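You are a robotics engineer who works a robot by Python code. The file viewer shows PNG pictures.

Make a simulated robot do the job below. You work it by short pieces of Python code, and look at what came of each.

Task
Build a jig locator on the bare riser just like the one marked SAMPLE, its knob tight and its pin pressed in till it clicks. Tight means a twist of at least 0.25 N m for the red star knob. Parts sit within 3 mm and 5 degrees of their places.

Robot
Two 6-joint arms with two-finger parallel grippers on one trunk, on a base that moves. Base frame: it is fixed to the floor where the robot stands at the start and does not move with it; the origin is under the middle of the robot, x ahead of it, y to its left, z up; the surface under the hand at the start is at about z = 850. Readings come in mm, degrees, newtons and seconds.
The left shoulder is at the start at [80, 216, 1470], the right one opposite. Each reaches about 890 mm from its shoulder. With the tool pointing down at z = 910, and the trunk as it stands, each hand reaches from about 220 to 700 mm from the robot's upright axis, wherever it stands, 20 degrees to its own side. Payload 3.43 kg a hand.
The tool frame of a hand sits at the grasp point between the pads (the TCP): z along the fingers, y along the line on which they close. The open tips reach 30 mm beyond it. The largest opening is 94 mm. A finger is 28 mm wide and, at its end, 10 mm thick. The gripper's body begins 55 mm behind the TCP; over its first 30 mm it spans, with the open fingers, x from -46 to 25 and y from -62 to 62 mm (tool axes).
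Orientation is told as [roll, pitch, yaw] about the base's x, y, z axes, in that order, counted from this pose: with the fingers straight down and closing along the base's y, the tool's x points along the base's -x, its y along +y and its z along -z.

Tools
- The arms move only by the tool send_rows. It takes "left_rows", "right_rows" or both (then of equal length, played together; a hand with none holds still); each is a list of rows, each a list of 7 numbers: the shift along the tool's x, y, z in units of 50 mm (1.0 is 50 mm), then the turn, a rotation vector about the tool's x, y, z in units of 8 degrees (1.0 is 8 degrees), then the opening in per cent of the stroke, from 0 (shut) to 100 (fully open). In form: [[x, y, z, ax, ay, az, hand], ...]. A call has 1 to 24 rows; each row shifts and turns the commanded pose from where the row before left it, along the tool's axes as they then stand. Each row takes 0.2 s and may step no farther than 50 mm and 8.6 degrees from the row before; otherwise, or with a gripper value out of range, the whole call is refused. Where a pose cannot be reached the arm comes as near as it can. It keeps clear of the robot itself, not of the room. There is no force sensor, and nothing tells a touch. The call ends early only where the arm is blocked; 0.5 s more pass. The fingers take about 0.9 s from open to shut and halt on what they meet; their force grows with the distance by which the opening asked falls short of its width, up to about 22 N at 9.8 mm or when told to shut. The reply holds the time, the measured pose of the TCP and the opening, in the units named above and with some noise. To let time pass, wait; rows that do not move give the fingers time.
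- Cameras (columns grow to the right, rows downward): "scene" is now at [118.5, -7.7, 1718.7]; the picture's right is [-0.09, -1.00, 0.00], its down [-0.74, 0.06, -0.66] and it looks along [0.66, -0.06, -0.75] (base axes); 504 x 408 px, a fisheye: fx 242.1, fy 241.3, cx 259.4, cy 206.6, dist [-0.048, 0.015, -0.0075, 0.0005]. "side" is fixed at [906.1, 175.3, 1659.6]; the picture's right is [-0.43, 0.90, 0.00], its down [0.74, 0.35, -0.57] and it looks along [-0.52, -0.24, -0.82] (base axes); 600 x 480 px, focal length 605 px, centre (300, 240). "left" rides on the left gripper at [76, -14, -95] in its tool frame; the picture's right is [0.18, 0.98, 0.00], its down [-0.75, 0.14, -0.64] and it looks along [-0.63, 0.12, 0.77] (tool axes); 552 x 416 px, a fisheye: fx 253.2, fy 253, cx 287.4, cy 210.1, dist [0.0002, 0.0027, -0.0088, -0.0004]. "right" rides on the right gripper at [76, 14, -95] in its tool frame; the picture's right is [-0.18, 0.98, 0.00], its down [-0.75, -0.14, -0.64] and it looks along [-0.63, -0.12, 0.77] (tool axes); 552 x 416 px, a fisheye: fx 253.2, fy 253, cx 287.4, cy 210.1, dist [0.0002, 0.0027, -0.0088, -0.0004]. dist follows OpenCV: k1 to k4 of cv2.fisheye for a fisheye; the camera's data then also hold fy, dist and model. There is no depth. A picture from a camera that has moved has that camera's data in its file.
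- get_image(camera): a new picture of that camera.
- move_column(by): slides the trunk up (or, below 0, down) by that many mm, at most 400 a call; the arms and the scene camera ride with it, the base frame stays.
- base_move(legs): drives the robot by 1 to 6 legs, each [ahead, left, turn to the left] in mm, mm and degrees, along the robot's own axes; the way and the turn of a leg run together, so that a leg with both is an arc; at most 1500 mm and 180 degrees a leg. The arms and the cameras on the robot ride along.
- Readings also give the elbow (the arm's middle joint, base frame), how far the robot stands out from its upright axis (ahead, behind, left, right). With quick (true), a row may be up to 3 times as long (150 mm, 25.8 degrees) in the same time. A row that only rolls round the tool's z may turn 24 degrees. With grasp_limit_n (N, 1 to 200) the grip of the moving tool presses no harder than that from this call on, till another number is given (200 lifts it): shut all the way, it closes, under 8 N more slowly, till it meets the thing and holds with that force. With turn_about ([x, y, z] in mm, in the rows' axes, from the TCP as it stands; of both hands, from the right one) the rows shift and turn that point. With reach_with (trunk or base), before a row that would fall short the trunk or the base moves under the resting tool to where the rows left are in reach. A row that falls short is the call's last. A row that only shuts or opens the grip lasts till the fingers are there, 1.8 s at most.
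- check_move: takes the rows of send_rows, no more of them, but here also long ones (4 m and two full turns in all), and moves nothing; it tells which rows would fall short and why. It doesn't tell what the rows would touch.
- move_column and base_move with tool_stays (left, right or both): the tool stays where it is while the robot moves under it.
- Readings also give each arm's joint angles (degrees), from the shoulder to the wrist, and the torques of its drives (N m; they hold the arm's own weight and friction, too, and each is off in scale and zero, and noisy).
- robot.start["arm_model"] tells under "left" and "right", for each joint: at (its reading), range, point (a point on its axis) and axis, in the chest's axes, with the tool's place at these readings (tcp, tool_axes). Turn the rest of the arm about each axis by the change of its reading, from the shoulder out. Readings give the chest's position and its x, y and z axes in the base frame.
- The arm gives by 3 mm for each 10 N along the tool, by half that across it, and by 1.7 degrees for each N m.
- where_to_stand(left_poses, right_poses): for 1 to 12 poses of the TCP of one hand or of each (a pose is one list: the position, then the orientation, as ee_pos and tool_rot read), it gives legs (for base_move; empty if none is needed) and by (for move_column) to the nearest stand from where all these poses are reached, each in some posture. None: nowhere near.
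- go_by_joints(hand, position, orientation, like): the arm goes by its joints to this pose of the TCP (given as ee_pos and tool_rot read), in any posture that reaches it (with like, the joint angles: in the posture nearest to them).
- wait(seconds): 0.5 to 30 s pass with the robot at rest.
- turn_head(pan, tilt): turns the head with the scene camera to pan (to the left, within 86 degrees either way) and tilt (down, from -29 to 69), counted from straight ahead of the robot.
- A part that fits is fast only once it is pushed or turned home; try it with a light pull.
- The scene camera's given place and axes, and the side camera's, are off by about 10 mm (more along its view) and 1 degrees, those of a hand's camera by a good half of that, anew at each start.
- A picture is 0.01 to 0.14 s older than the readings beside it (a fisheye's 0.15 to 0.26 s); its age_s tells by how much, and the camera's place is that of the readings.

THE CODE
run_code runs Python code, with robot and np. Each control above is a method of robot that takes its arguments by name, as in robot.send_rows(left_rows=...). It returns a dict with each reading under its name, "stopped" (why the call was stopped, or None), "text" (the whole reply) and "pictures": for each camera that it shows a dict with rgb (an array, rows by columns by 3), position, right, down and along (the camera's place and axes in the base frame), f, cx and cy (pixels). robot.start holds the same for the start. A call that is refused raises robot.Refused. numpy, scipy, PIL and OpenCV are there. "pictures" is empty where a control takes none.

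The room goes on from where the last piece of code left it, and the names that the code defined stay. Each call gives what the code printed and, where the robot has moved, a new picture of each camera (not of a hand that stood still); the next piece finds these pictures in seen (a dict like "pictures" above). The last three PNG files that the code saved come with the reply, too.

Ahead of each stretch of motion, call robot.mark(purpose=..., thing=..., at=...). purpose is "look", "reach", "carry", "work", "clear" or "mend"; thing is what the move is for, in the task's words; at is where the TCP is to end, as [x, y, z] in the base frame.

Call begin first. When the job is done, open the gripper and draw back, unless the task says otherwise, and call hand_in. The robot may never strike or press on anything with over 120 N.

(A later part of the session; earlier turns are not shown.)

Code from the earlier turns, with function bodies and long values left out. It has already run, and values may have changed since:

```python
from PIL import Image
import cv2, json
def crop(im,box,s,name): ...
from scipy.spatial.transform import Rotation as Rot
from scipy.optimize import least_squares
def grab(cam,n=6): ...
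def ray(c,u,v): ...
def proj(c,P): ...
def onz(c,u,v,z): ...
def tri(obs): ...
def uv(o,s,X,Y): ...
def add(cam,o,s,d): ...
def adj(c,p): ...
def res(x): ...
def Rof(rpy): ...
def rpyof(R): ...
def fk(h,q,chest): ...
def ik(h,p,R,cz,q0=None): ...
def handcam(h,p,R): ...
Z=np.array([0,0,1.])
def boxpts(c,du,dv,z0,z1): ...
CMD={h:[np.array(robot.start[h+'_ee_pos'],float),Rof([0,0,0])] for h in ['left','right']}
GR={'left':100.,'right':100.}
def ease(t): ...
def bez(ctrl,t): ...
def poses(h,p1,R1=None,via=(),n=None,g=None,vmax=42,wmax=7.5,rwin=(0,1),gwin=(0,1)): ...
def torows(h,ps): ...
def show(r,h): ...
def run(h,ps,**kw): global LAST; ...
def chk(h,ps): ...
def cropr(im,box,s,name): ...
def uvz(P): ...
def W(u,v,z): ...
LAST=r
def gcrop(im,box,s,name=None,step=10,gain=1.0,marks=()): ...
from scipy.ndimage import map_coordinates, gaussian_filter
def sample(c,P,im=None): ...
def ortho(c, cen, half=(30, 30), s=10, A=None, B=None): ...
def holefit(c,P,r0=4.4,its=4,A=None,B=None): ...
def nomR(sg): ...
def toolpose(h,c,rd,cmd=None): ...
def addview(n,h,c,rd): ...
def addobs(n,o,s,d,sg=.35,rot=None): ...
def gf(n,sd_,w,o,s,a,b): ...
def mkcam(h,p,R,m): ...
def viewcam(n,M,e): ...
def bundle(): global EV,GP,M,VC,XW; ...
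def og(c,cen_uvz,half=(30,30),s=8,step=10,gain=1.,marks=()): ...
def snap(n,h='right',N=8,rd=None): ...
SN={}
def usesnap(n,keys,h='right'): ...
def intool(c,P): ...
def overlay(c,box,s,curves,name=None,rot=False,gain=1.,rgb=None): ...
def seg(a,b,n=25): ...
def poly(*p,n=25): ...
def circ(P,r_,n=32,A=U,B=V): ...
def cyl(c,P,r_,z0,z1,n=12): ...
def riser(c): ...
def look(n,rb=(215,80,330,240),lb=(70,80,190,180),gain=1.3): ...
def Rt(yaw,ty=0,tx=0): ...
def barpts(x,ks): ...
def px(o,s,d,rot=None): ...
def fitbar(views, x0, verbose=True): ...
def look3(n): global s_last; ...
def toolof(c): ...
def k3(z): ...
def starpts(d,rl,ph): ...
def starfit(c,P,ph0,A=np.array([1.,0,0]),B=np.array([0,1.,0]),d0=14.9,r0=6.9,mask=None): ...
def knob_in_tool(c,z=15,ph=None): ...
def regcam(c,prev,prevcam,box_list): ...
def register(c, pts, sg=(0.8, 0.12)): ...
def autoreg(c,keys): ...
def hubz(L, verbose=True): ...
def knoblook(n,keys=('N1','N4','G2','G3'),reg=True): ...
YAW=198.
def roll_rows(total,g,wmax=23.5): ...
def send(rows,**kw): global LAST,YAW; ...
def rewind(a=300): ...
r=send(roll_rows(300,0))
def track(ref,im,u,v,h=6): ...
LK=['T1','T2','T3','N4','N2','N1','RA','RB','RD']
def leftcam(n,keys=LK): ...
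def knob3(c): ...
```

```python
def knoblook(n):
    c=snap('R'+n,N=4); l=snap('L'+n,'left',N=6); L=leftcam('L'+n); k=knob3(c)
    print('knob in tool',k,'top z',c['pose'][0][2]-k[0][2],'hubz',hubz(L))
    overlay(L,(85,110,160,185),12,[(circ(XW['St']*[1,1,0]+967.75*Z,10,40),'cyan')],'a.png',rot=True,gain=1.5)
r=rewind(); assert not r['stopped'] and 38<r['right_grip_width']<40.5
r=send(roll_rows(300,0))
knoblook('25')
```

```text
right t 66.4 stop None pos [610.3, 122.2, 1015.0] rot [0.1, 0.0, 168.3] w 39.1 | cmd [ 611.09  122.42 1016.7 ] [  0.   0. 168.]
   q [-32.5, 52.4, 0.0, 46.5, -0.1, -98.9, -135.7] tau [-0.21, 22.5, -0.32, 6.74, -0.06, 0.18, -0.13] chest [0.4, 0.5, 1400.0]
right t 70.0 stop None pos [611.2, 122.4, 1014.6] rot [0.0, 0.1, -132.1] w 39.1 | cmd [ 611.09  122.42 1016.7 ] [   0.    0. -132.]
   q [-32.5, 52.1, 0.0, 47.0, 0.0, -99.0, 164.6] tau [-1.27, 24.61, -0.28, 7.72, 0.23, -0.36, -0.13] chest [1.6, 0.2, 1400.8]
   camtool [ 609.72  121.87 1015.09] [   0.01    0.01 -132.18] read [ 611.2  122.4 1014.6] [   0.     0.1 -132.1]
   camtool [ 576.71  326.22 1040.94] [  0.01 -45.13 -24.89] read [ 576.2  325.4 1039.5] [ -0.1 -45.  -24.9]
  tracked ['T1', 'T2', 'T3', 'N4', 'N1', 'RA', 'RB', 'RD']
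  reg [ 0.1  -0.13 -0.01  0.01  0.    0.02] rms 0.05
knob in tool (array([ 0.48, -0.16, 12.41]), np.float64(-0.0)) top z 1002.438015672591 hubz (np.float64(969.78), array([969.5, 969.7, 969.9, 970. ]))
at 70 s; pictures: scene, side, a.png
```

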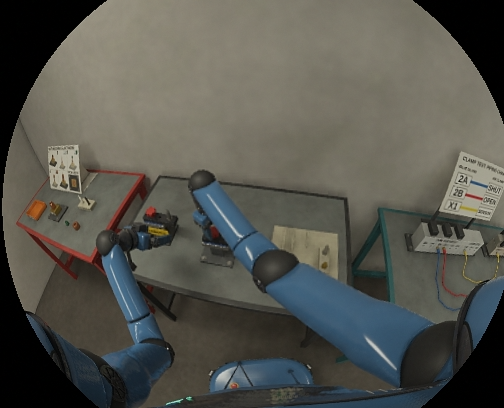

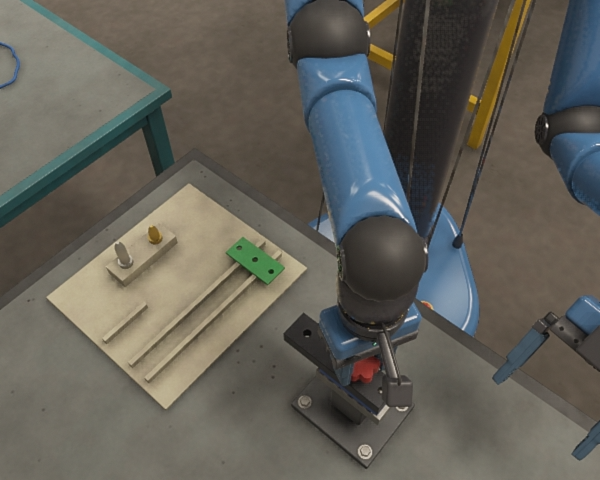

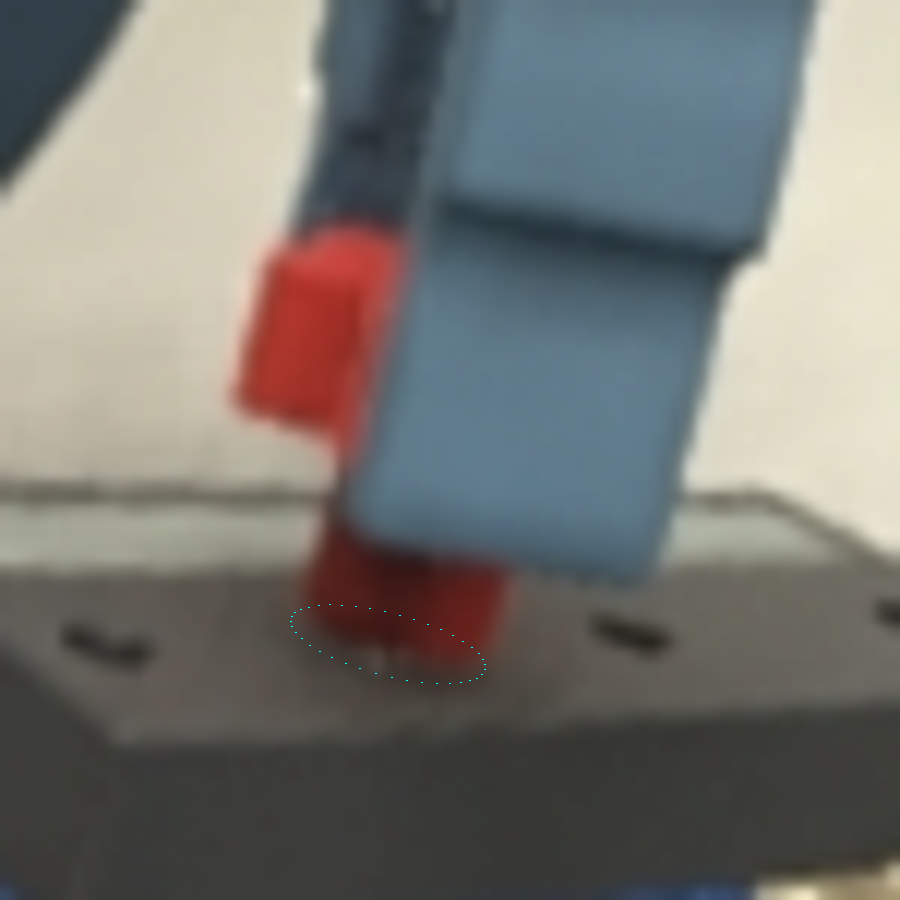

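```python
r=rewind(); assert not r['stopped'] and 38<r['right_grip_width']<40.5
def tight(r): return r['right_joint torques'][6]+0.08>0.15 or r['right_joint torques'][6]+0.08<-0.15 or r['right_grip_width']>39.6 or r['stopped']
for a in (210,90):
    r=send(roll_rows(a,0))
    if tight(r): print('resistance'); break
knoblook('26')
```

```text
right t 75.4 stop None pos [610.2, 122.9, 1016.4] rot [0.0, 0.0, 167.9] w 39.1 | cmd [ 611.09  122.42 1016.7 ] [  0.   0. 168.]
   q [-32.5, 52.2, 0.0, 47.1, 0.0, -99.2, -135.5] tau [0.21, 24.62, -0.26, 6.98, -0.14, 0.12, -0.07] chest [-0.3, 1.3, 1398.9]
right t 77.8 stop None pos [611.3, 122.1, 1016.8] rot [-0.1, 0.1, -42.0] w 39.1 | cmd [ 611.09  122.42 1016.7 ] [  0.   0. -42.]
   q [-32.4, 52.3, 0.0, 46.8, 0.0, -99.0, 74.4] tau [-0.93, 23.81, -0.08, 6.63, 0.11, -0.29, -0.05] chest [0.1, 1.4, 1398.9]
right t 79.1 stop None pos [609.8, 121.5, 1015.6] rot [0.1, 0.1, -132.0] w 39.1 | cmd [ 611.09  122.42 1016.7 ] [   0.    0. -132.]
   q [-32.4, 52.1, 0.0, 47.0, 0.0, -99.1, 164.5] tau [0.01, 26.2, -0.25, 8.22, -0.06, 0.36, -0.04] chest [-0.1, 1.2, 1398.9]
   camtool [ 609.89  120.47 1015.09] [  -0.03    0.01 -132.03] read [ 609.8  121.5 1015.6] [   0.1    0.1 -132. ]
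   camtool [ 576.32  326.34 1041.18] [  0.03 -45.15 -24.89] read [ 576.5  325.1 1041.5] [ -0.  -45.  -24.9]
  tracked ['T1', 'T2', 'T3', 'N4', 'N1', 'RA', 'RB', 'RD']
  reg [-0.07 -0.09  0.1   0.01  0.01  0.  ] rms 0.06
knob in tool (array([ 1.11, -0.09, 13.86]), np.float64(0.3)) top z 1001.4890602278025 hubz (np.float64(968.78), array([968.6, 968.6, 968.8, 969.1]))
at 79 s; pictures: scene, side, a.png
```

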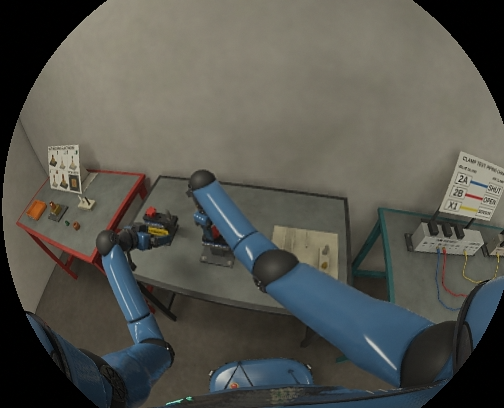

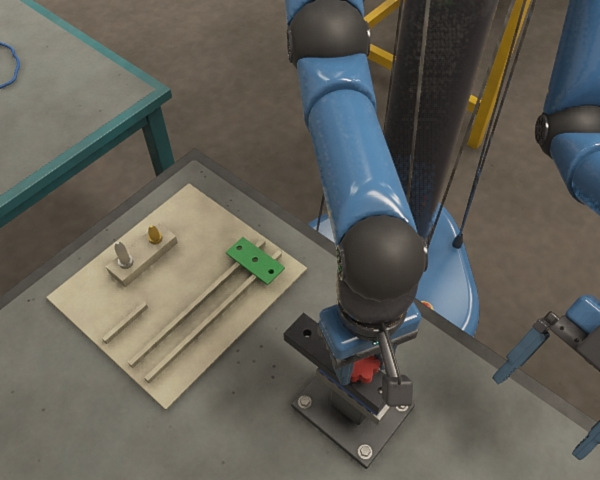

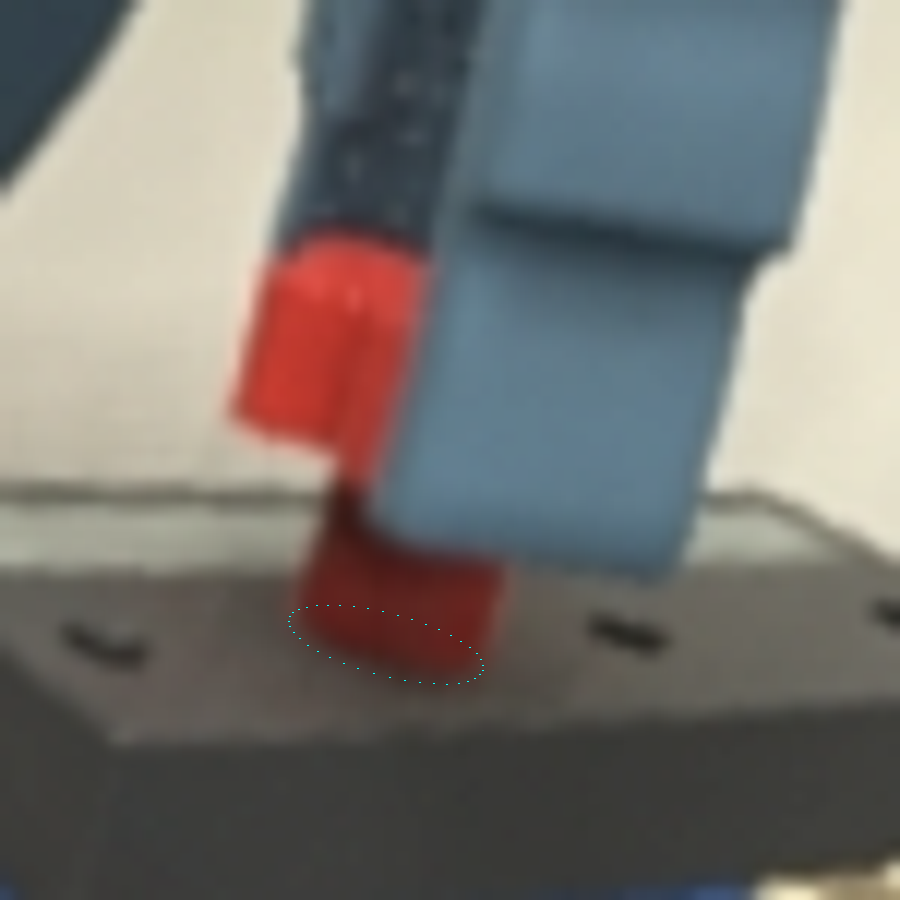

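```python
r=rewind(); assert not r['stopped'] and 38<r['right_grip_width']<40.5
for a in (70,46,46,46,46,46):
    r=send([[0,0,0,0,0,a/8/int(np.ceil(a/23.5)),0.]]*int(np.ceil(a/23.5)))
    if tight(r): print('resistance'); break
print(YAW)
knoblook('27')
```

```text
right t 84.0 stop None pos [610.9, 122.2, 1016.3] rot [-0.1, -0.3, 168.2] w 39.1 | cmd [ 611.09  122.42 1016.7 ] [  0.   0. 168.]
   q [-32.3, 52.5, 0.0, 46.4, 0.2, -99.1, -135.7] tau [0.99, 23.26, -0.19, 7.24, -0.58, -0.18, -0.1] chest [-0.3, 1.8, 1398.9]
right t 85.1 stop None pos [610.6, 121.9, 1016.1] rot [0.0, -0.3, 98.3] w 39.1 | cmd [ 611.09  122.42 1016.7 ] [ 0.  0. 98.]
   q [-32.3, 52.2, 0.0, 47.1, 0.3, -99.1, -65.9] tau [1.14, 23.37, -0.27, 7.02, -0.5, -0.2, -0.03] chest [-0.3, 1.7, 1398.9]
right t 86.0 stop None pos [610.8, 120.7, 1015.4] rot [0.1, -0.3, 52.0] w 39.1 | cmd [ 611.09  122.42 1016.7 ] [ 0.  0. 52.]
   q [-32.4, 51.9, 0.0, 47.5, 0.2, -99.2, -19.6] tau [1.01, 23.48, -0.42, 6.91, -0.56, -0.18, -0.01] chest [-0.3, 1.7, 1398.9]
right t 86.9 stop None pos [610.7, 120.9, 1015.3] rot [0.1, -0.2, 5.8] w 39.1 | cmd [ 611.09  122.42 1016.7 ] [0. 0. 6.]
   q [-32.5, 51.9, 0.0, 47.5, 0.0, -99.1, 26.5] tau [1.06, 24.17, -0.31, 6.57, -0.46, -0.13, -0.02] chest [-0.3, 1.7, 1398.9]
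right t 87.8 stop None pos [610.8, 121.2, 1015.1] rot [-0.1, -0.2, -39.9] w 39.1 | cmd [ 611.09  122.42 1016.7 ] [  0.   0. -40.]
   q [-32.5, 52.0, 0.0, 47.3, -0.2, -99.2, 72.5] tau [1.34, 24.54, -0.38, 7.66, -0.51, -0.14, 0.03] chest [0.0, 1.8, 1398.9]
right t 89.0 stop None pos [611.1, 120.5, 1015.0] rot [0.0, -0.1, -84.6] w 39.4 | cmd [ 611.09  122.42 1016.7 ] [  0.   0. -86.]
   q [-32.5, 52.3, 0.0, 46.7, -0.2, -99.1, 117.1] tau [0.74, 25.55, -0.33, 8.63, -0.7, 0.2, 0.59] chest [0.0, 1.4, 1398.9]
resistance
-86.00000000000003
   camtool [ 611.19  121.36 1015.37] [  0.02  -0.28 -84.6 ] read [ 611.1  120.5 1015. ] [  0.   -0.1 -84.6]
   camtool [ 576.42  326.42 1041.08] [  0.01 -45.15 -24.88] read [ 576.6  325.2 1041.4] [ -0.1 -45.1 -24.9]
  tracked ['T1', 'T2', 'T3', 'N4', 'N2', 'N1', 'RA', 'RB', 'RD']
  reg [-0.07  0.02  0.16  0.02 -0.01  0.01] rms 0.07
knob in tool (array([ 1.22, -0.05, 14.57]), np.float64(-2.2)) top z 1000.6167533698904 hubz (np.float64(968.65), array([968.5, 968.4, 968.7, 969. ]))
at 89 s; pictures: scene, right, side, a.png
```

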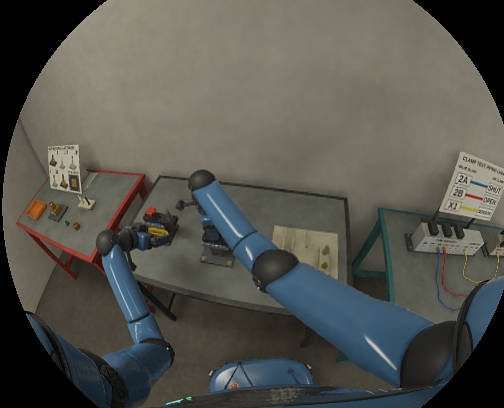

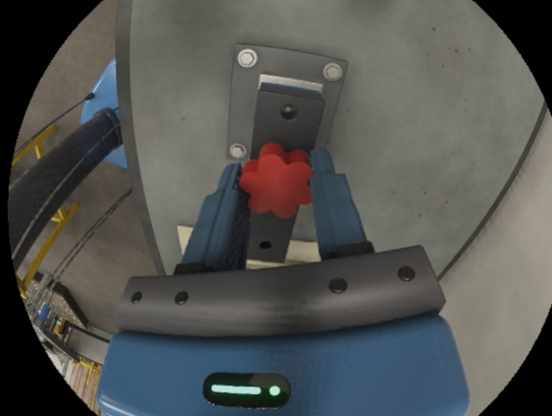

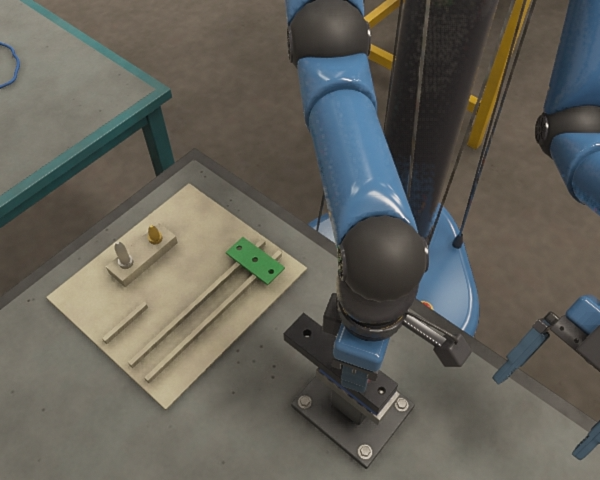

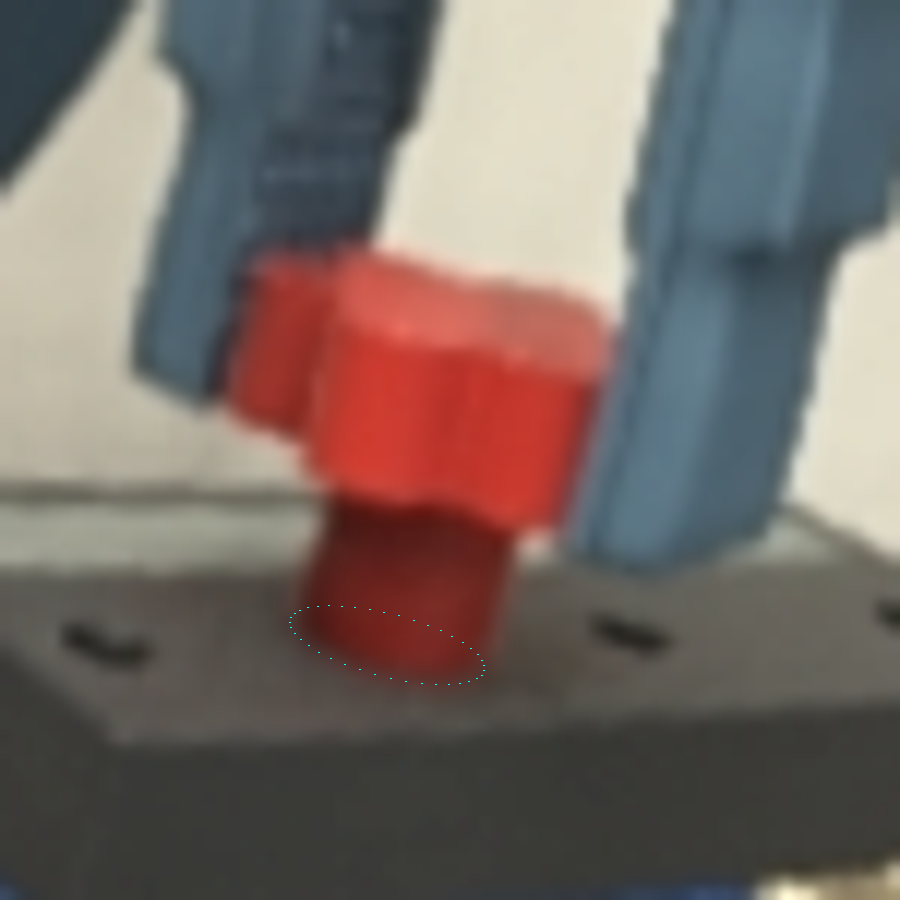

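```python
print(np.array(LAST['right_joint torques'])[6])
def pinmodel(c,P,zb,hc=8,rc=10,rb=7.7,zc=39,zt=54.5):
    b=P*[1,1,0]
    return [(circ(b+zb*Z,rc,50),'cyan'),(circ(b+(zb+hc)*Z,rc,50),'yellow'),(circ(b+(zb+hc)*Z,rb,40),'lime'),(cyl(c,P,rb,zb+hc,zb+zc,30),'lime'),(circ(b+(zb+zt)*Z,2,12),'red')]
Pp=XW['ST']
overlay(VC['R16'],(420,45,510,115),12,pinmodel(VC['R16'],Pp,875.8),'a.png')
a=overlay(VC['side'],(108,235,142,275),16,pinmodel(VC['side'],Pp,875.8)); b=overlay(VC['R0'],(298,203,336,258),16,pinmodel(VC['R0'],Pp,875.8))
h=max(a.shape[0],b.shape[0]); pad=lambda x:np.pad(x,((0,h-x.shape[0]),(0,0),(0,0)))
Image.fromarray(np.hstack([pad(a),pad(b)])).save('b.png')
print(uvz(Pp))
```

```text
0.59
[-124.12  613.63  930.38]
at 89 s; pictures: a.png, b.png
```

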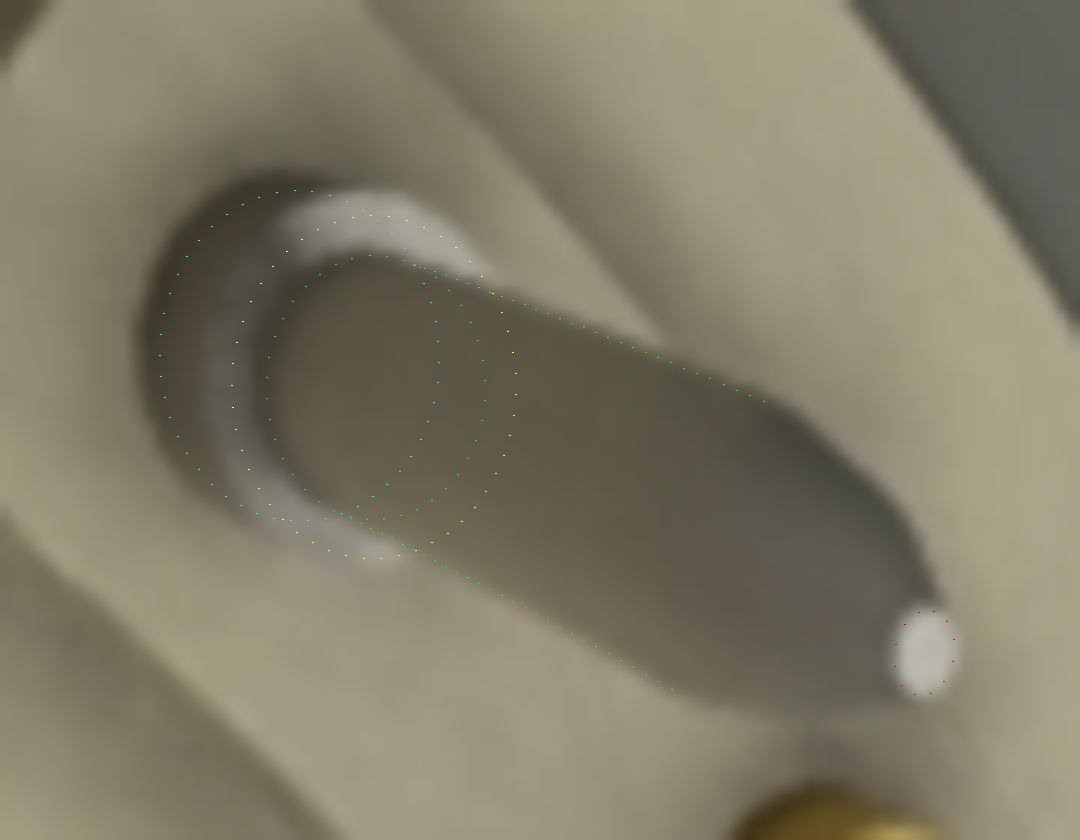

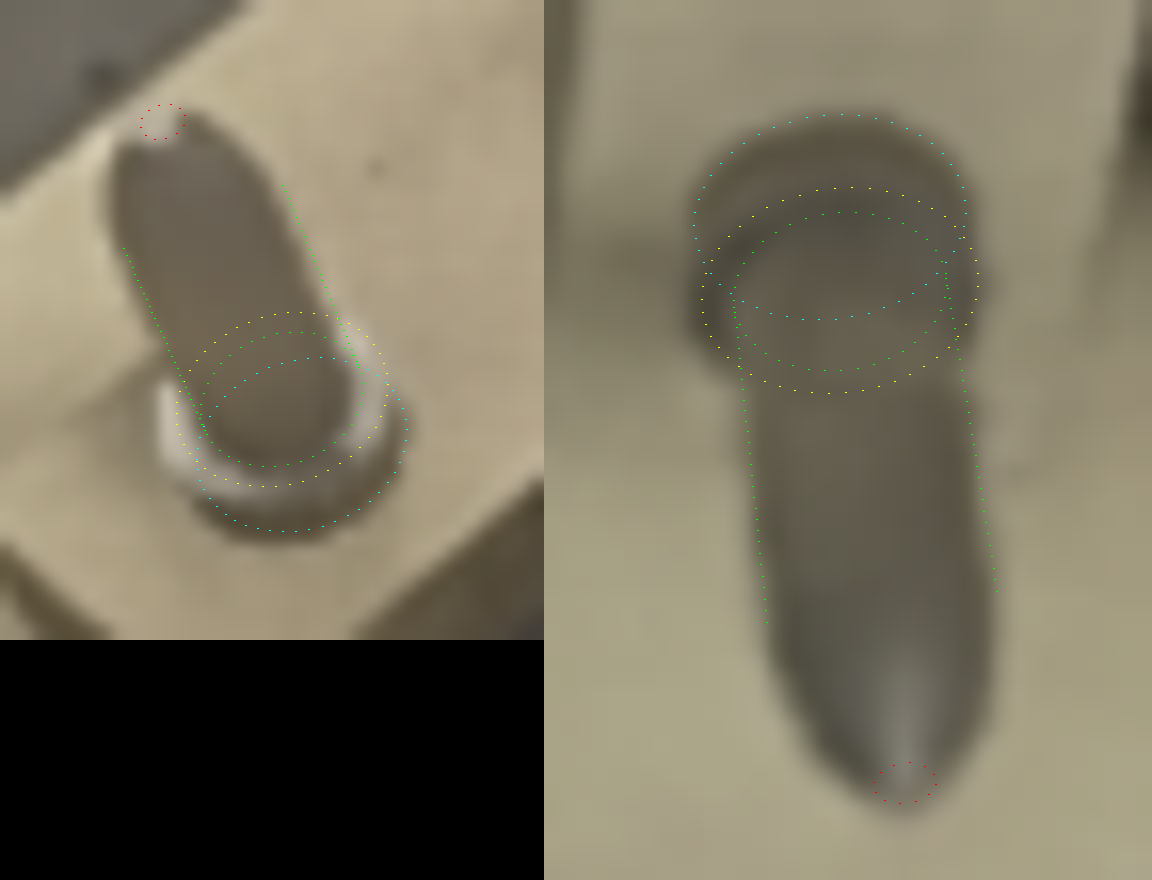

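```python
p,R=CMD['right']
robot.mark(purpose='clear',thing='red star knob',at=list(p))
r=run('right',[(p,R,58)])
tgt=W(-123.9,613.9,930)
ps=poses('right',tgt,Rt(-105),via=[p-R[:,0]*110+18*Z,W(60,615,1000),W(-90,614,965)],n=15,g=40,gwin=(0.4,1),rwin=(0.25,0.9))
q0=LAST['right_joint angles']
for p_,R_,g_ in ps:
    q0=ik('right',p_,R_,1399,q0)[0]; print(uvz(p_),q0.round(0),g_)
print(np.abs(np.array(torows('right',ps))).max(0)); chk('right',ps)
robot.mark(purpose='reach',thing='long steel pin',at=list(W(-123.9,613.9,914)))
r=run('right',ps)
c=snap('R28'); l=snap('L28','left'); s28=grab('side',8)
overlay(c,(210,100,350,270),6,pinmodel(c,W(-123.9,613.9,0),875.6,rc=11),'a.png',gain=1.2)
cropr(l['rgb'],(50,70,200,190),8,'b.png')
```

```text
right t 90.4 stop None pos [611.0, 120.8, 1015.5] rot [0.1, 0.0, -85.7] w 54.3 | cmd [ 611.09  122.42 1016.7 ] [  0.   0. -86.]
   q [-32.5, 52.3, 0.0, 46.7, -0.1, -99.0, 118.2] tau [-0.45, 22.6, -0.23, 6.69, 0.05, 0.02, -0.09] chest [-0.5, 1.1, 1398.9]
[ 271.38  560.3  1017.52] [ -32.   52.    0.   48.    0. -100.  118.] 58
[ 257.12  564.98 1019.37] [ -31.   50.    0.   52.    0. -102.  117.] 58
[ 234.82  571.79 1020.92] [ -29.   48.    0.   57.    0. -104.  115.] 58
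[ 205.76  579.7  1020.87] [ -26.   45.    0.   62.    0. -107.  112.] 58
[ 171.4   587.71 1018.36] [ -23.   41.    0.   68.    0. -109.  110.] 58
[ 133.32  595.05 1013.22] [ -20.   38.    0.   73.    0. -111.  108.] 58
[  93.1   601.22 1005.75] [ -16.   35.    0.   77.    0. -112.  107.] 40
[ 52.29 606.04 996.51] [ -12.   32.    0.   81.    0. -113.  106.] 40
[ 12.41 609.52 986.07] [  -8.   29.    0.   84.    0. -113.  104.] 40
[-25.04 611.82 974.97] [  -4.   27.    0.   85.    0. -112.  103.] 40
[-58.52 613.14 963.63] [  -0.   25.    0.   86.    0. -111.  102.] 40
[-86.49 613.75 952.48] [   3.   24.    0.   86.    0. -110.  101.] 40
[-107.41  613.92  942.07] [   6.   23.    0.   86.    0. -109.   99.] 40
[-119.93  613.91  933.62] [   7.   22.    0.   85.    0. -108.   98.] 40
[-123.9  613.9  930. ] [   7.   22.    0.   85.    0. -107.   98.] 40
[ 0.82  0.11  0.23  0.    0.    0.36 58.  ]
every row is in reach
right t 94.4 stop None pos [563.1, -280.4, 929.4] rot [0.0, -0.2, -104.6] w 37.4 | cmd [ 560.91 -278.57  930.  ] [   0.    0. -105.]
   q [7.6, 22.3, 0.0, 84.4, -0.1, -106.7, 97.1] tau [-0.28, 15.87, -0.26, 6.21, 0.06, -0.04, -0.07] chest [-0.4, 1.0, 1398.9]
   camtool [ 563.04 -280.53  929.55] [   0.03   -0.19 -104.77] read [ 563.1 -280.4  929.4] [   0.    -0.2 -104.6]
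   camtool [ 575.11  325.86 1040.98] [ -0.12 -45.06 -24.77] read [ 576.3  324.9 1041.6] [  0.  -45.1 -25. ]
at 94 s; pictures: scene, right, side, a.png, b.png
```

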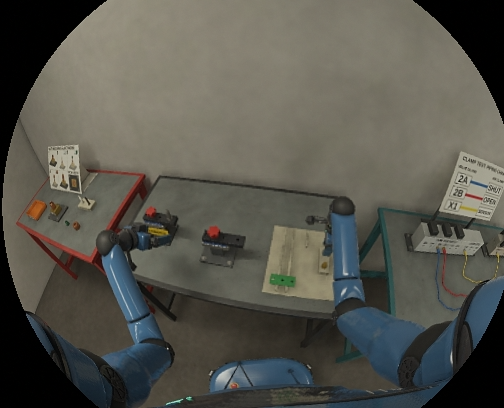

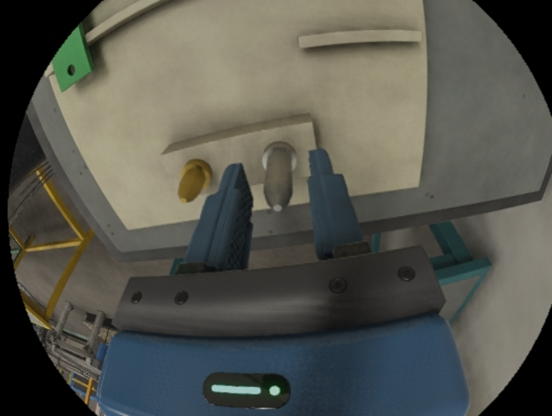

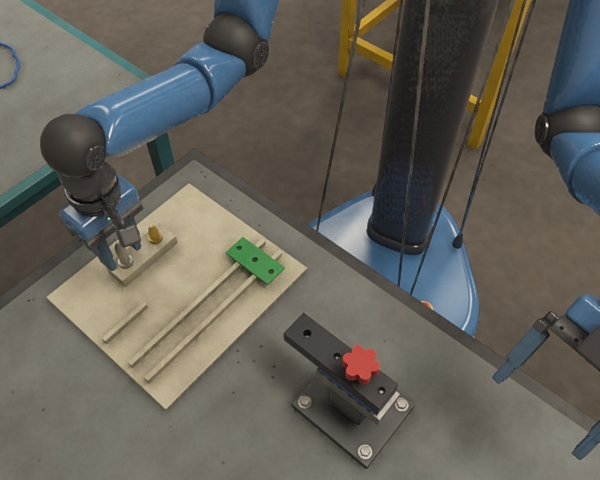

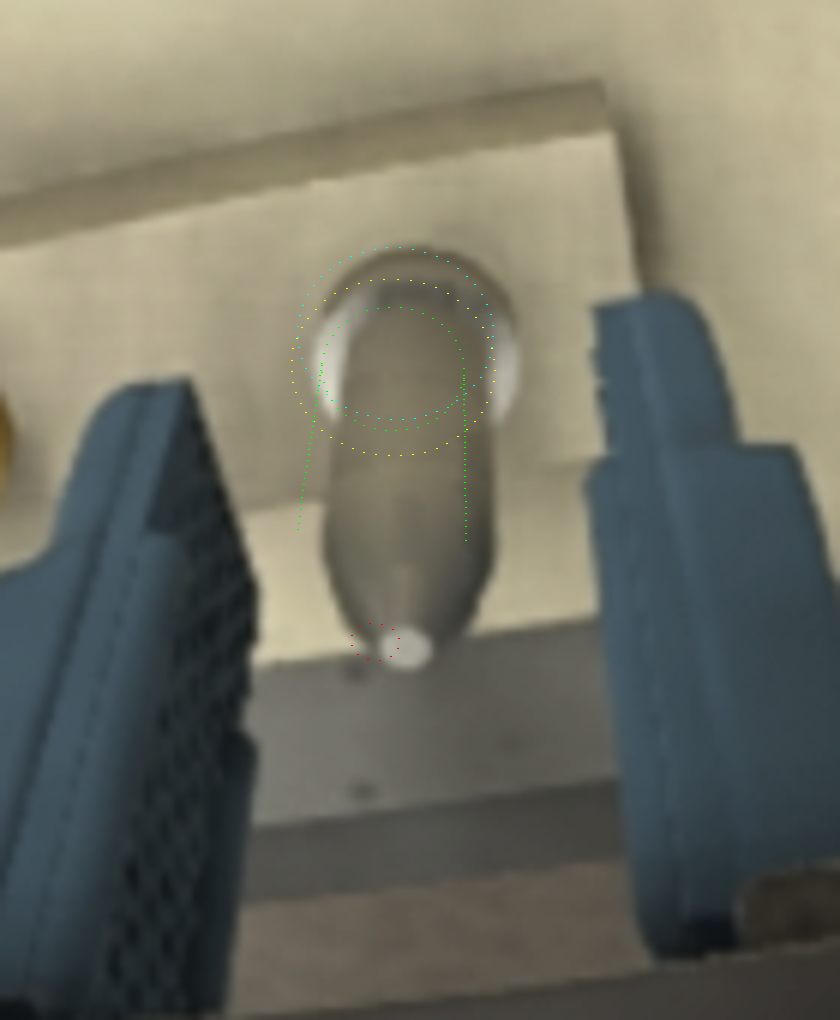

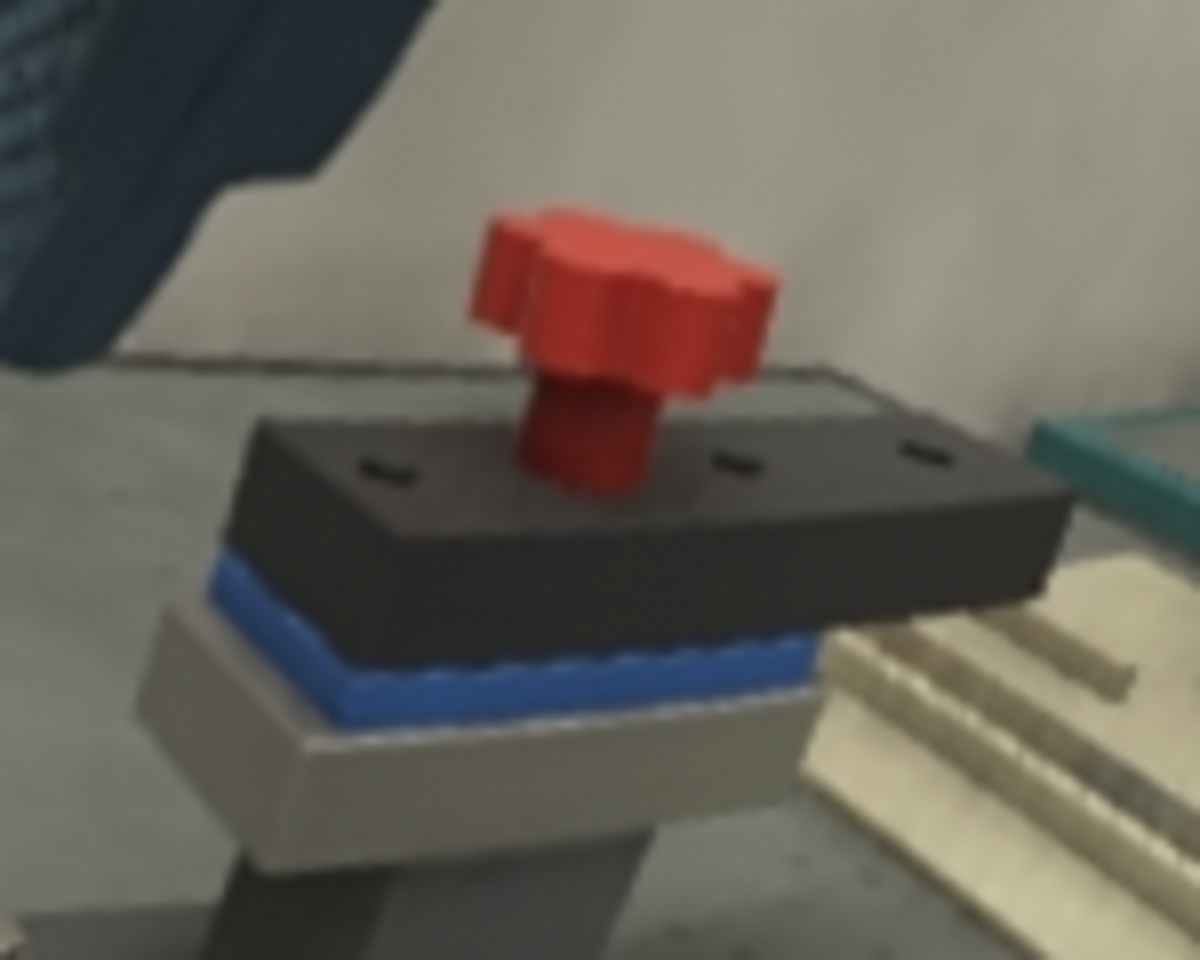

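```python
ct=mkcam('right',np.zeros(3),np.eye(3),M['right'])
EX,EY,EZ=np.eye(3)
def fitpin(tip,ringpts,bodypts,free=False,x0=(0,0,0)):
    # tool frame: tip centre P, axis a (towards the shank)
    def parts(x):
        a=np.array([x[3],x[4],1.]); a/=np.linalg.norm(a); A=np.cross(EY,a); A/=np.linalg.norm(A); return x[:3],a,A,np.cross(a,A)
    def f(x):
        P,a,A,B=parts(x); r=list((proj(ct,P)[0]-tip)/.3); Cc=P+47.0*a
        for q in ringpts:
            d=ray(ct,*q); X_=ct['position']+d*((Cc-ct['position'])@a)/(d@a); r.append((np.linalg.norm(X_-Cc)-11)/.25)
        for q in bodypts:
            d=ray(ct,*q); n=np.cross(d,a); n/=np.linalg.norm(n); r.append((abs((P-ct['position'])@n)-7.7)/.2)
        r+=list(x[3:5]/(.05 if free else .004)); return np.array(r)
    s=least_squares(f,[*x0,0,0]); print(s.fun.round(1)); return parts(s.x)
o=(210,100)
P,a,A,B=fitpin(np.array(uv(o,6,406,648)),[uv(o,6,*q) for q in [(313,370),(520,362),(345,302),(505,418),(335,418)]],[uv(o,6,*q) for q in [(333,450),(324,530),(492,440),(496,540)]])
print(P,a,'collar top',P+47*a)
c=SN['R28']; print(uvz(c['pose'][0]+c['pose'][1]@P), uvz(CMD['right'][0]+CMD['right'][1]@P))
def pin_t(P,a,A,B,hs=17):
    cv=[(circ(P,2,12,A,B),'red'),(circ(P+47*a,11,50,A,B),'yellow'),(circ(P+54.7*a,11,50,A,B),'cyan'),(circ(P+47*a,7.7,40,A,B),'lime'),(circ(P+(54.7+hs)*a,5,30,A,B),'orange')]
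    n=np.cross(P-ct['position'],a); n/=np.linalg.norm(n)
    return cv+[(seg(P+15*a+s_*7.7*n,P+47*a+s_*7.7*n,30),'lime') for s_ in(1,-1)]
overlay(ct,(240,120,320,230),10,pin_t(P,a,A,B),'a.png',gain=1.2,rgb=c['rgb'])
```

```text
[-0.2  0.1  0.5 -0.2 -0.1  0.9 -0.7  0.5  0.1 -0.2 -0.2 -0.1  0.1]
[ 2.14  0.31 -3.13] [-0.  0.  1.] collar top [ 2.12  0.33 43.87]
[-123.02  616.78  932.59] [-121.76  614.21  933.13]
at 94 s; pictures: a.png
```

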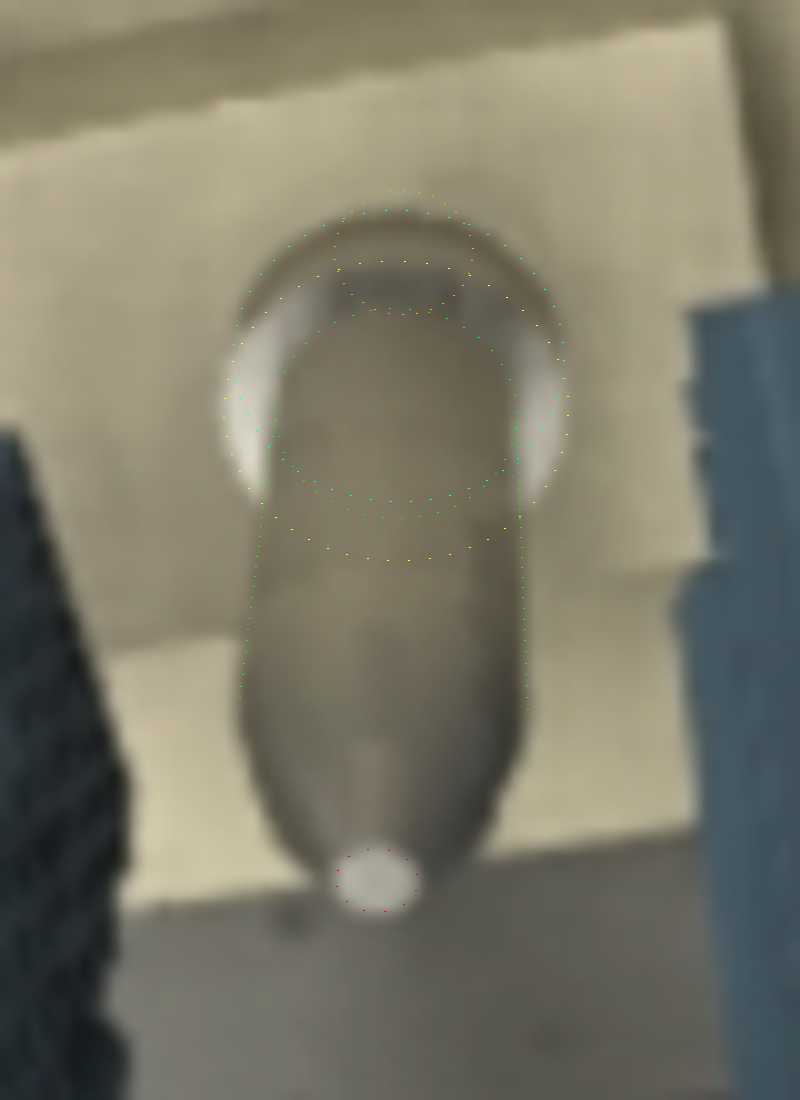

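```python
p,R=CMD['right']
q=p+R@np.array([0.4,-0.1,14.8])
r=run('right',poses('right',q,n=3))
c=snap('R29')
gcrop(c['rgb'],(230,130,330,245),9,'a.png',gain=1.2)
```

```text
right t 95.4 stop None pos [563.0, -278.8, 915.0] rot [0.0, -0.2, -104.6] w 37.4 | cmd [ 560.92 -278.15  915.2 ] [   0.    0. -105.]
   q [7.5, 21.9, 0.0, 82.3, -0.1, -104.2, 97.2] tau [-0.51, 15.08, -0.29, 6.38, 0.06, 0.07, -0.1] chest [-0.3, 1.0, 1398.9]
   camtool [ 562.69 -279.95  914.68] [   0.06   -0.22 -104.85] read [ 563.  -278.8  915. ] [   0.    -0.2 -104.6]
at 95 s; pictures: scene, right, side, a.png
```

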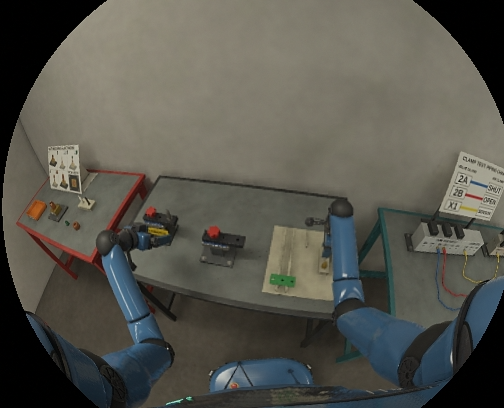

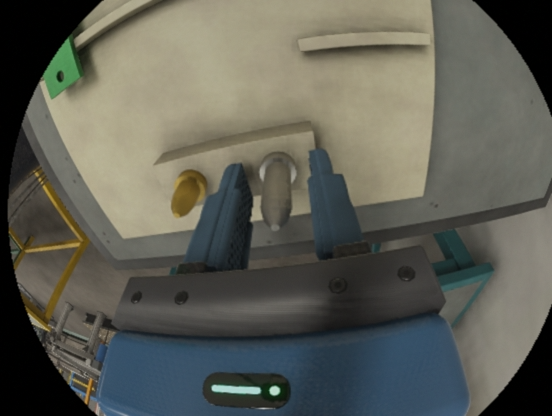

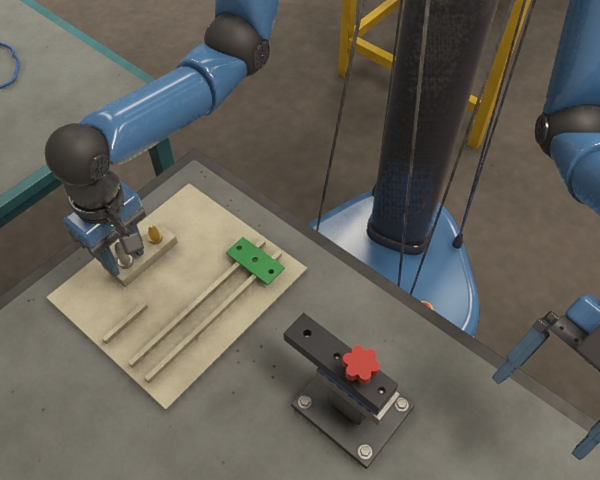

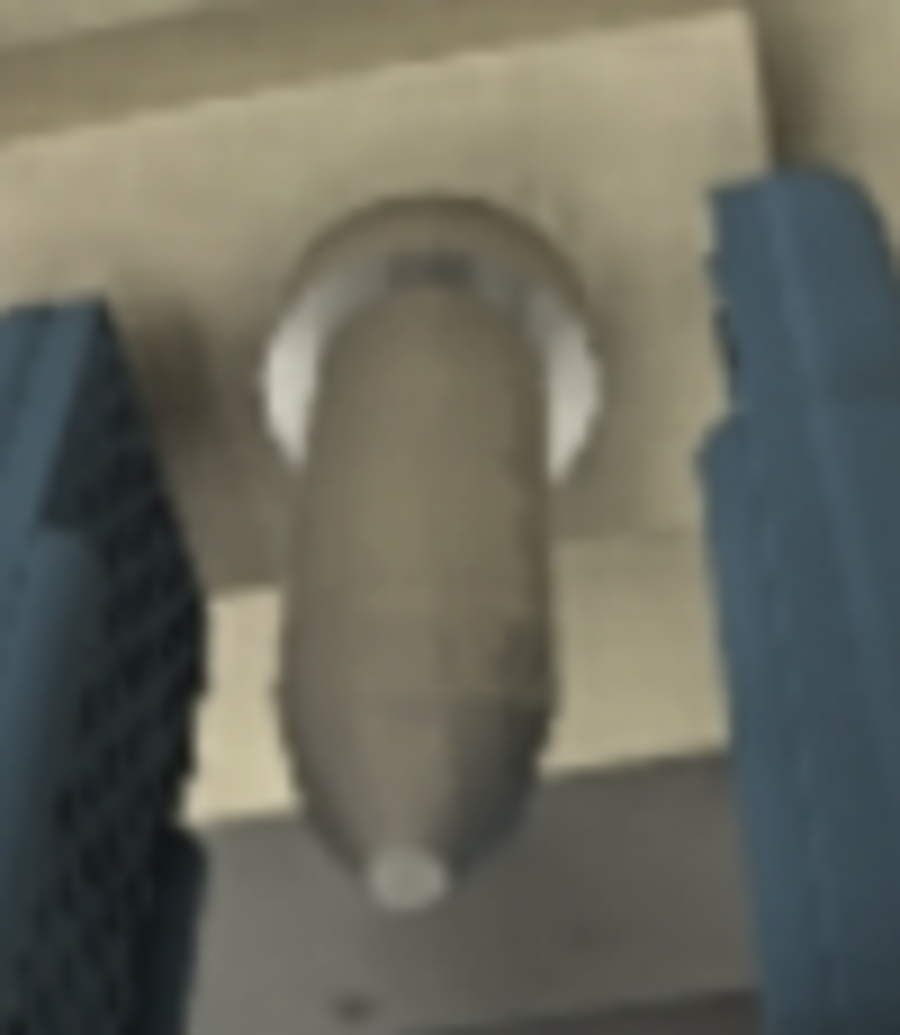

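```python
o=(230,130)
P2,a,A,B=fitpin(np.array(uv(o,9,409,880)),[uv(o,9,*q) for q in [(263,385),(600,385),(298,468),(556,482),(310,298),(430,252)]],[uv(o,9,*q) for q in [(295,520),(279,680),(553,520),(558,700)]])
print(P2,P2-P)
o0=ct['position']
for s_ in (1,1.01,1.02,1.03): print(s_,o0+(P2-o0)*s_,o0+(P2+47*a-o0)*s_,(P2-P)*s_)
c=SN['R29']; ptg={}
for k in ['G1']:
    Pq,rr,e=holefit(c,XW[k],4.4); print(k,uvz(Pq),uvz(XW[k]),rr,e)
```

```text
[ 0.1  0.5  1.2  1.  -0.2 -0.1 -0.8 -0.8  1.3  0.1  0.7  0.5 -0.5 -0. ]
[  0.7   -0.7  -15.46] [ -1.44  -1.02 -12.34]
1 [  0.7   -0.7  -15.46] [ 0.61 -0.71 31.54] [ -1.44  -1.02 -12.34]
1.01 [ -0.07  -0.9  -14.63] [-0.16 -0.91 32.84] [ -1.45  -1.03 -12.46]
1.02 [ -0.84  -1.1  -13.8 ] [-0.93 -1.1  34.14] [ -1.47  -1.04 -12.58]
1.03 [ -1.61  -1.3  -12.97] [-1.71 -1.3  35.44] [ -1.48  -1.05 -12.71]
G1 [-13.45 481.9  872.91] [-13.21 479.13 872.91] 4.362532073028105 0.0802442476090133
at 95 s; pictures: none, as the robot has not moved
```

```python
p,R=CMD['right']
q=p+R@np.array([0,-0.5,0.3])
r=run('right',[(q,R,40),(q,R,0)])
c=snap('R30')
gcrop(c['rgb'],(230,130,330,245),9,'a.png',gain=1.4)
```

```text
right t 96.2 stop None pos [562.2, -278.6, 913.6] rot [0.0, -0.3, -104.6] w 15.4 | cmd [ 560.44 -278.03  914.9 ] [   0.    0. -105.]
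   q [7.5, 21.8, 0.0, 82.5, -0.1, -104.3, 97.2] tau [-0.36, 16.08, -0.2, 6.2, 0.03, 0.13, -0.07] chest [-0.8, 1.1, 1398.9]
   camtool [ 561.71 -279.32  915.65] [  -0.12   -0.16 -104.78] read [ 562.2 -278.6  913.6] [   0.    -0.3 -104.6]
at 96 s; pictures: scene, right, side, a.png
```

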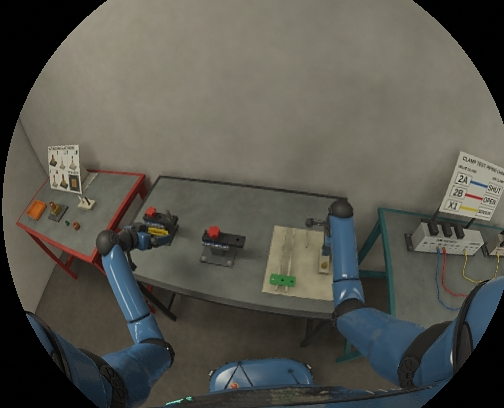

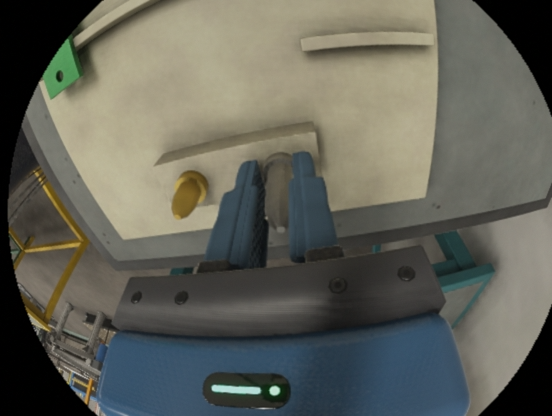

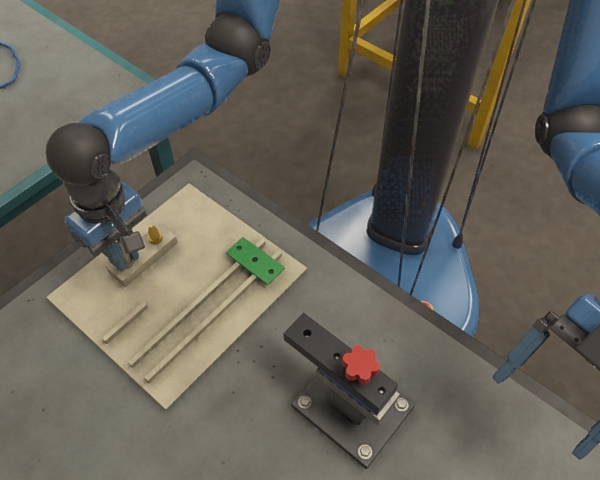

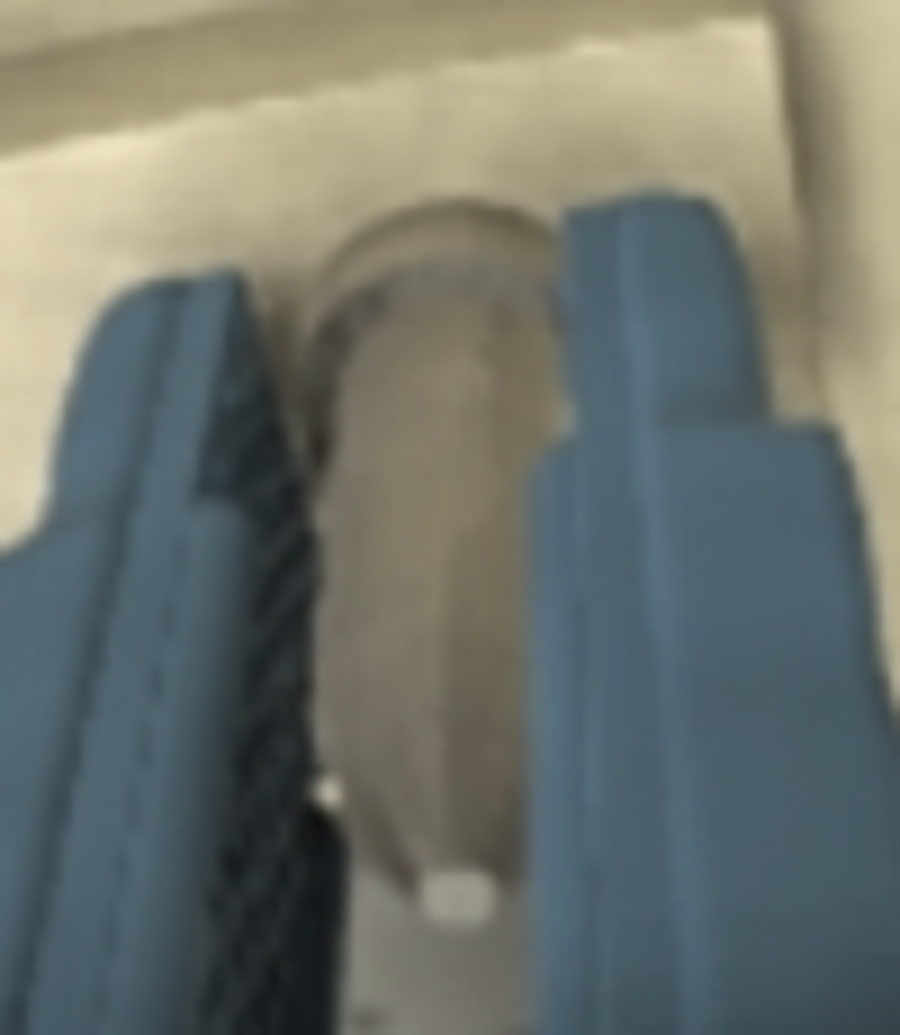

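```python
p,R=CMD['right']; u0,v0,z0=uvz(p)
tgt=W(194.2,558.8,1033)
# one smooth path: straight up first, then an arc that comes in from the far side
from scipy.interpolate import PchipInterpolator
wp=np.array([W(u0,v0,z0),W(u0,v0,z0+12),W(u0,v0,z0+27),W(-105,616,957),W(-20,622,985),W(80,622,1018),W(150,598,1035),W(185,567,1036),tgt])
s_=np.r_[0,np.cumsum(np.linalg.norm(np.diff(wp,axis=0),axis=1))]; sp=PchipInterpolator(s_,wp)
n=19; ps=[(sp(ease(i/n)*s_[-1]),R,0) for i in range(1,n+1)]
q0=LAST['right_joint angles']; q6=[]
for p_,R_,g_ in ps:
    q0=ik('right',p_,R_,1399,q0)[0]; q6.append(q0[5]); print(uvz(p_),q0[5].round(1))
print(np.abs(np.array(torows('right',ps))).max(0)); chk('right',ps)
assert min(q6)>-114.8
robot.mark(purpose='carry',thing='long steel pin',at=list(W(194.1,558.8,1007)))
r=run('right',ps)
look3('31')
```

```text
[-123.5   613.3   917.96] -105.0
[-123.5   613.3   926.69] -106.5
[-123.5   613.3   940.68] -108.8
[-112.17  615.04  953.22] -110.6
[-92.61 617.33 962.82] -111.6
[-69.43 619.33 970.85] -112.2
[-42.86 621.02 978.25] -112.5
[-15.08 622.2  986.64] -112.8
[ 13.43 624.38 996.36] -112.9
[  42.28  626.05 1006.21] -112.7
[  70.3   624.12 1015.16] -112.6
[  96.89  617.14 1023.07] -112.9
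[ 122.31  608.68 1030.44] -113.0
[ 144.85  600.11 1034.63] -112.8
[ 162.72  589.56 1035.52] -112.6
[ 175.78  576.22 1035.91] -113.0
[ 185.66  566.42 1035.97] -113.2
[ 192.    560.77 1033.95] -112.9
[ 194.2  558.8 1033. ] -112.8
[0.58 0.27 0.28 0.   0.   0.   0.  ]
every row is in reach
right t 100.4 stop None pos [589.0, 42.4, 1032.0] rot [-0.1, 0.1, -104.7] w 15.3 | cmd [ 590.02   42.95 1033.  ] [   0.    0. -105.]
   q [-26.8, 40.6, 0.0, 72.2, 0.2, -112.7, 131.6] tau [-0.26, 21.3, -0.2, 6.27, 0.12, 0.0, -0.11] chest [-0.3, 1.1, 1398.9]
   camtool [ 590.46   42.96 1032.63] [  -0.19    0.24 -104.78] read [ 589.    42.4 1032. ] [  -0.1    0.1 -104.7]
   camtool [ 575.21  325.86 1040.86] [ -0.12 -45.06 -24.76] read [ 576.4  325.  1041.6] [  0. -45. -25.]
at 100 s; pictures: scene, right, side, a.png, b.png, c.png
```

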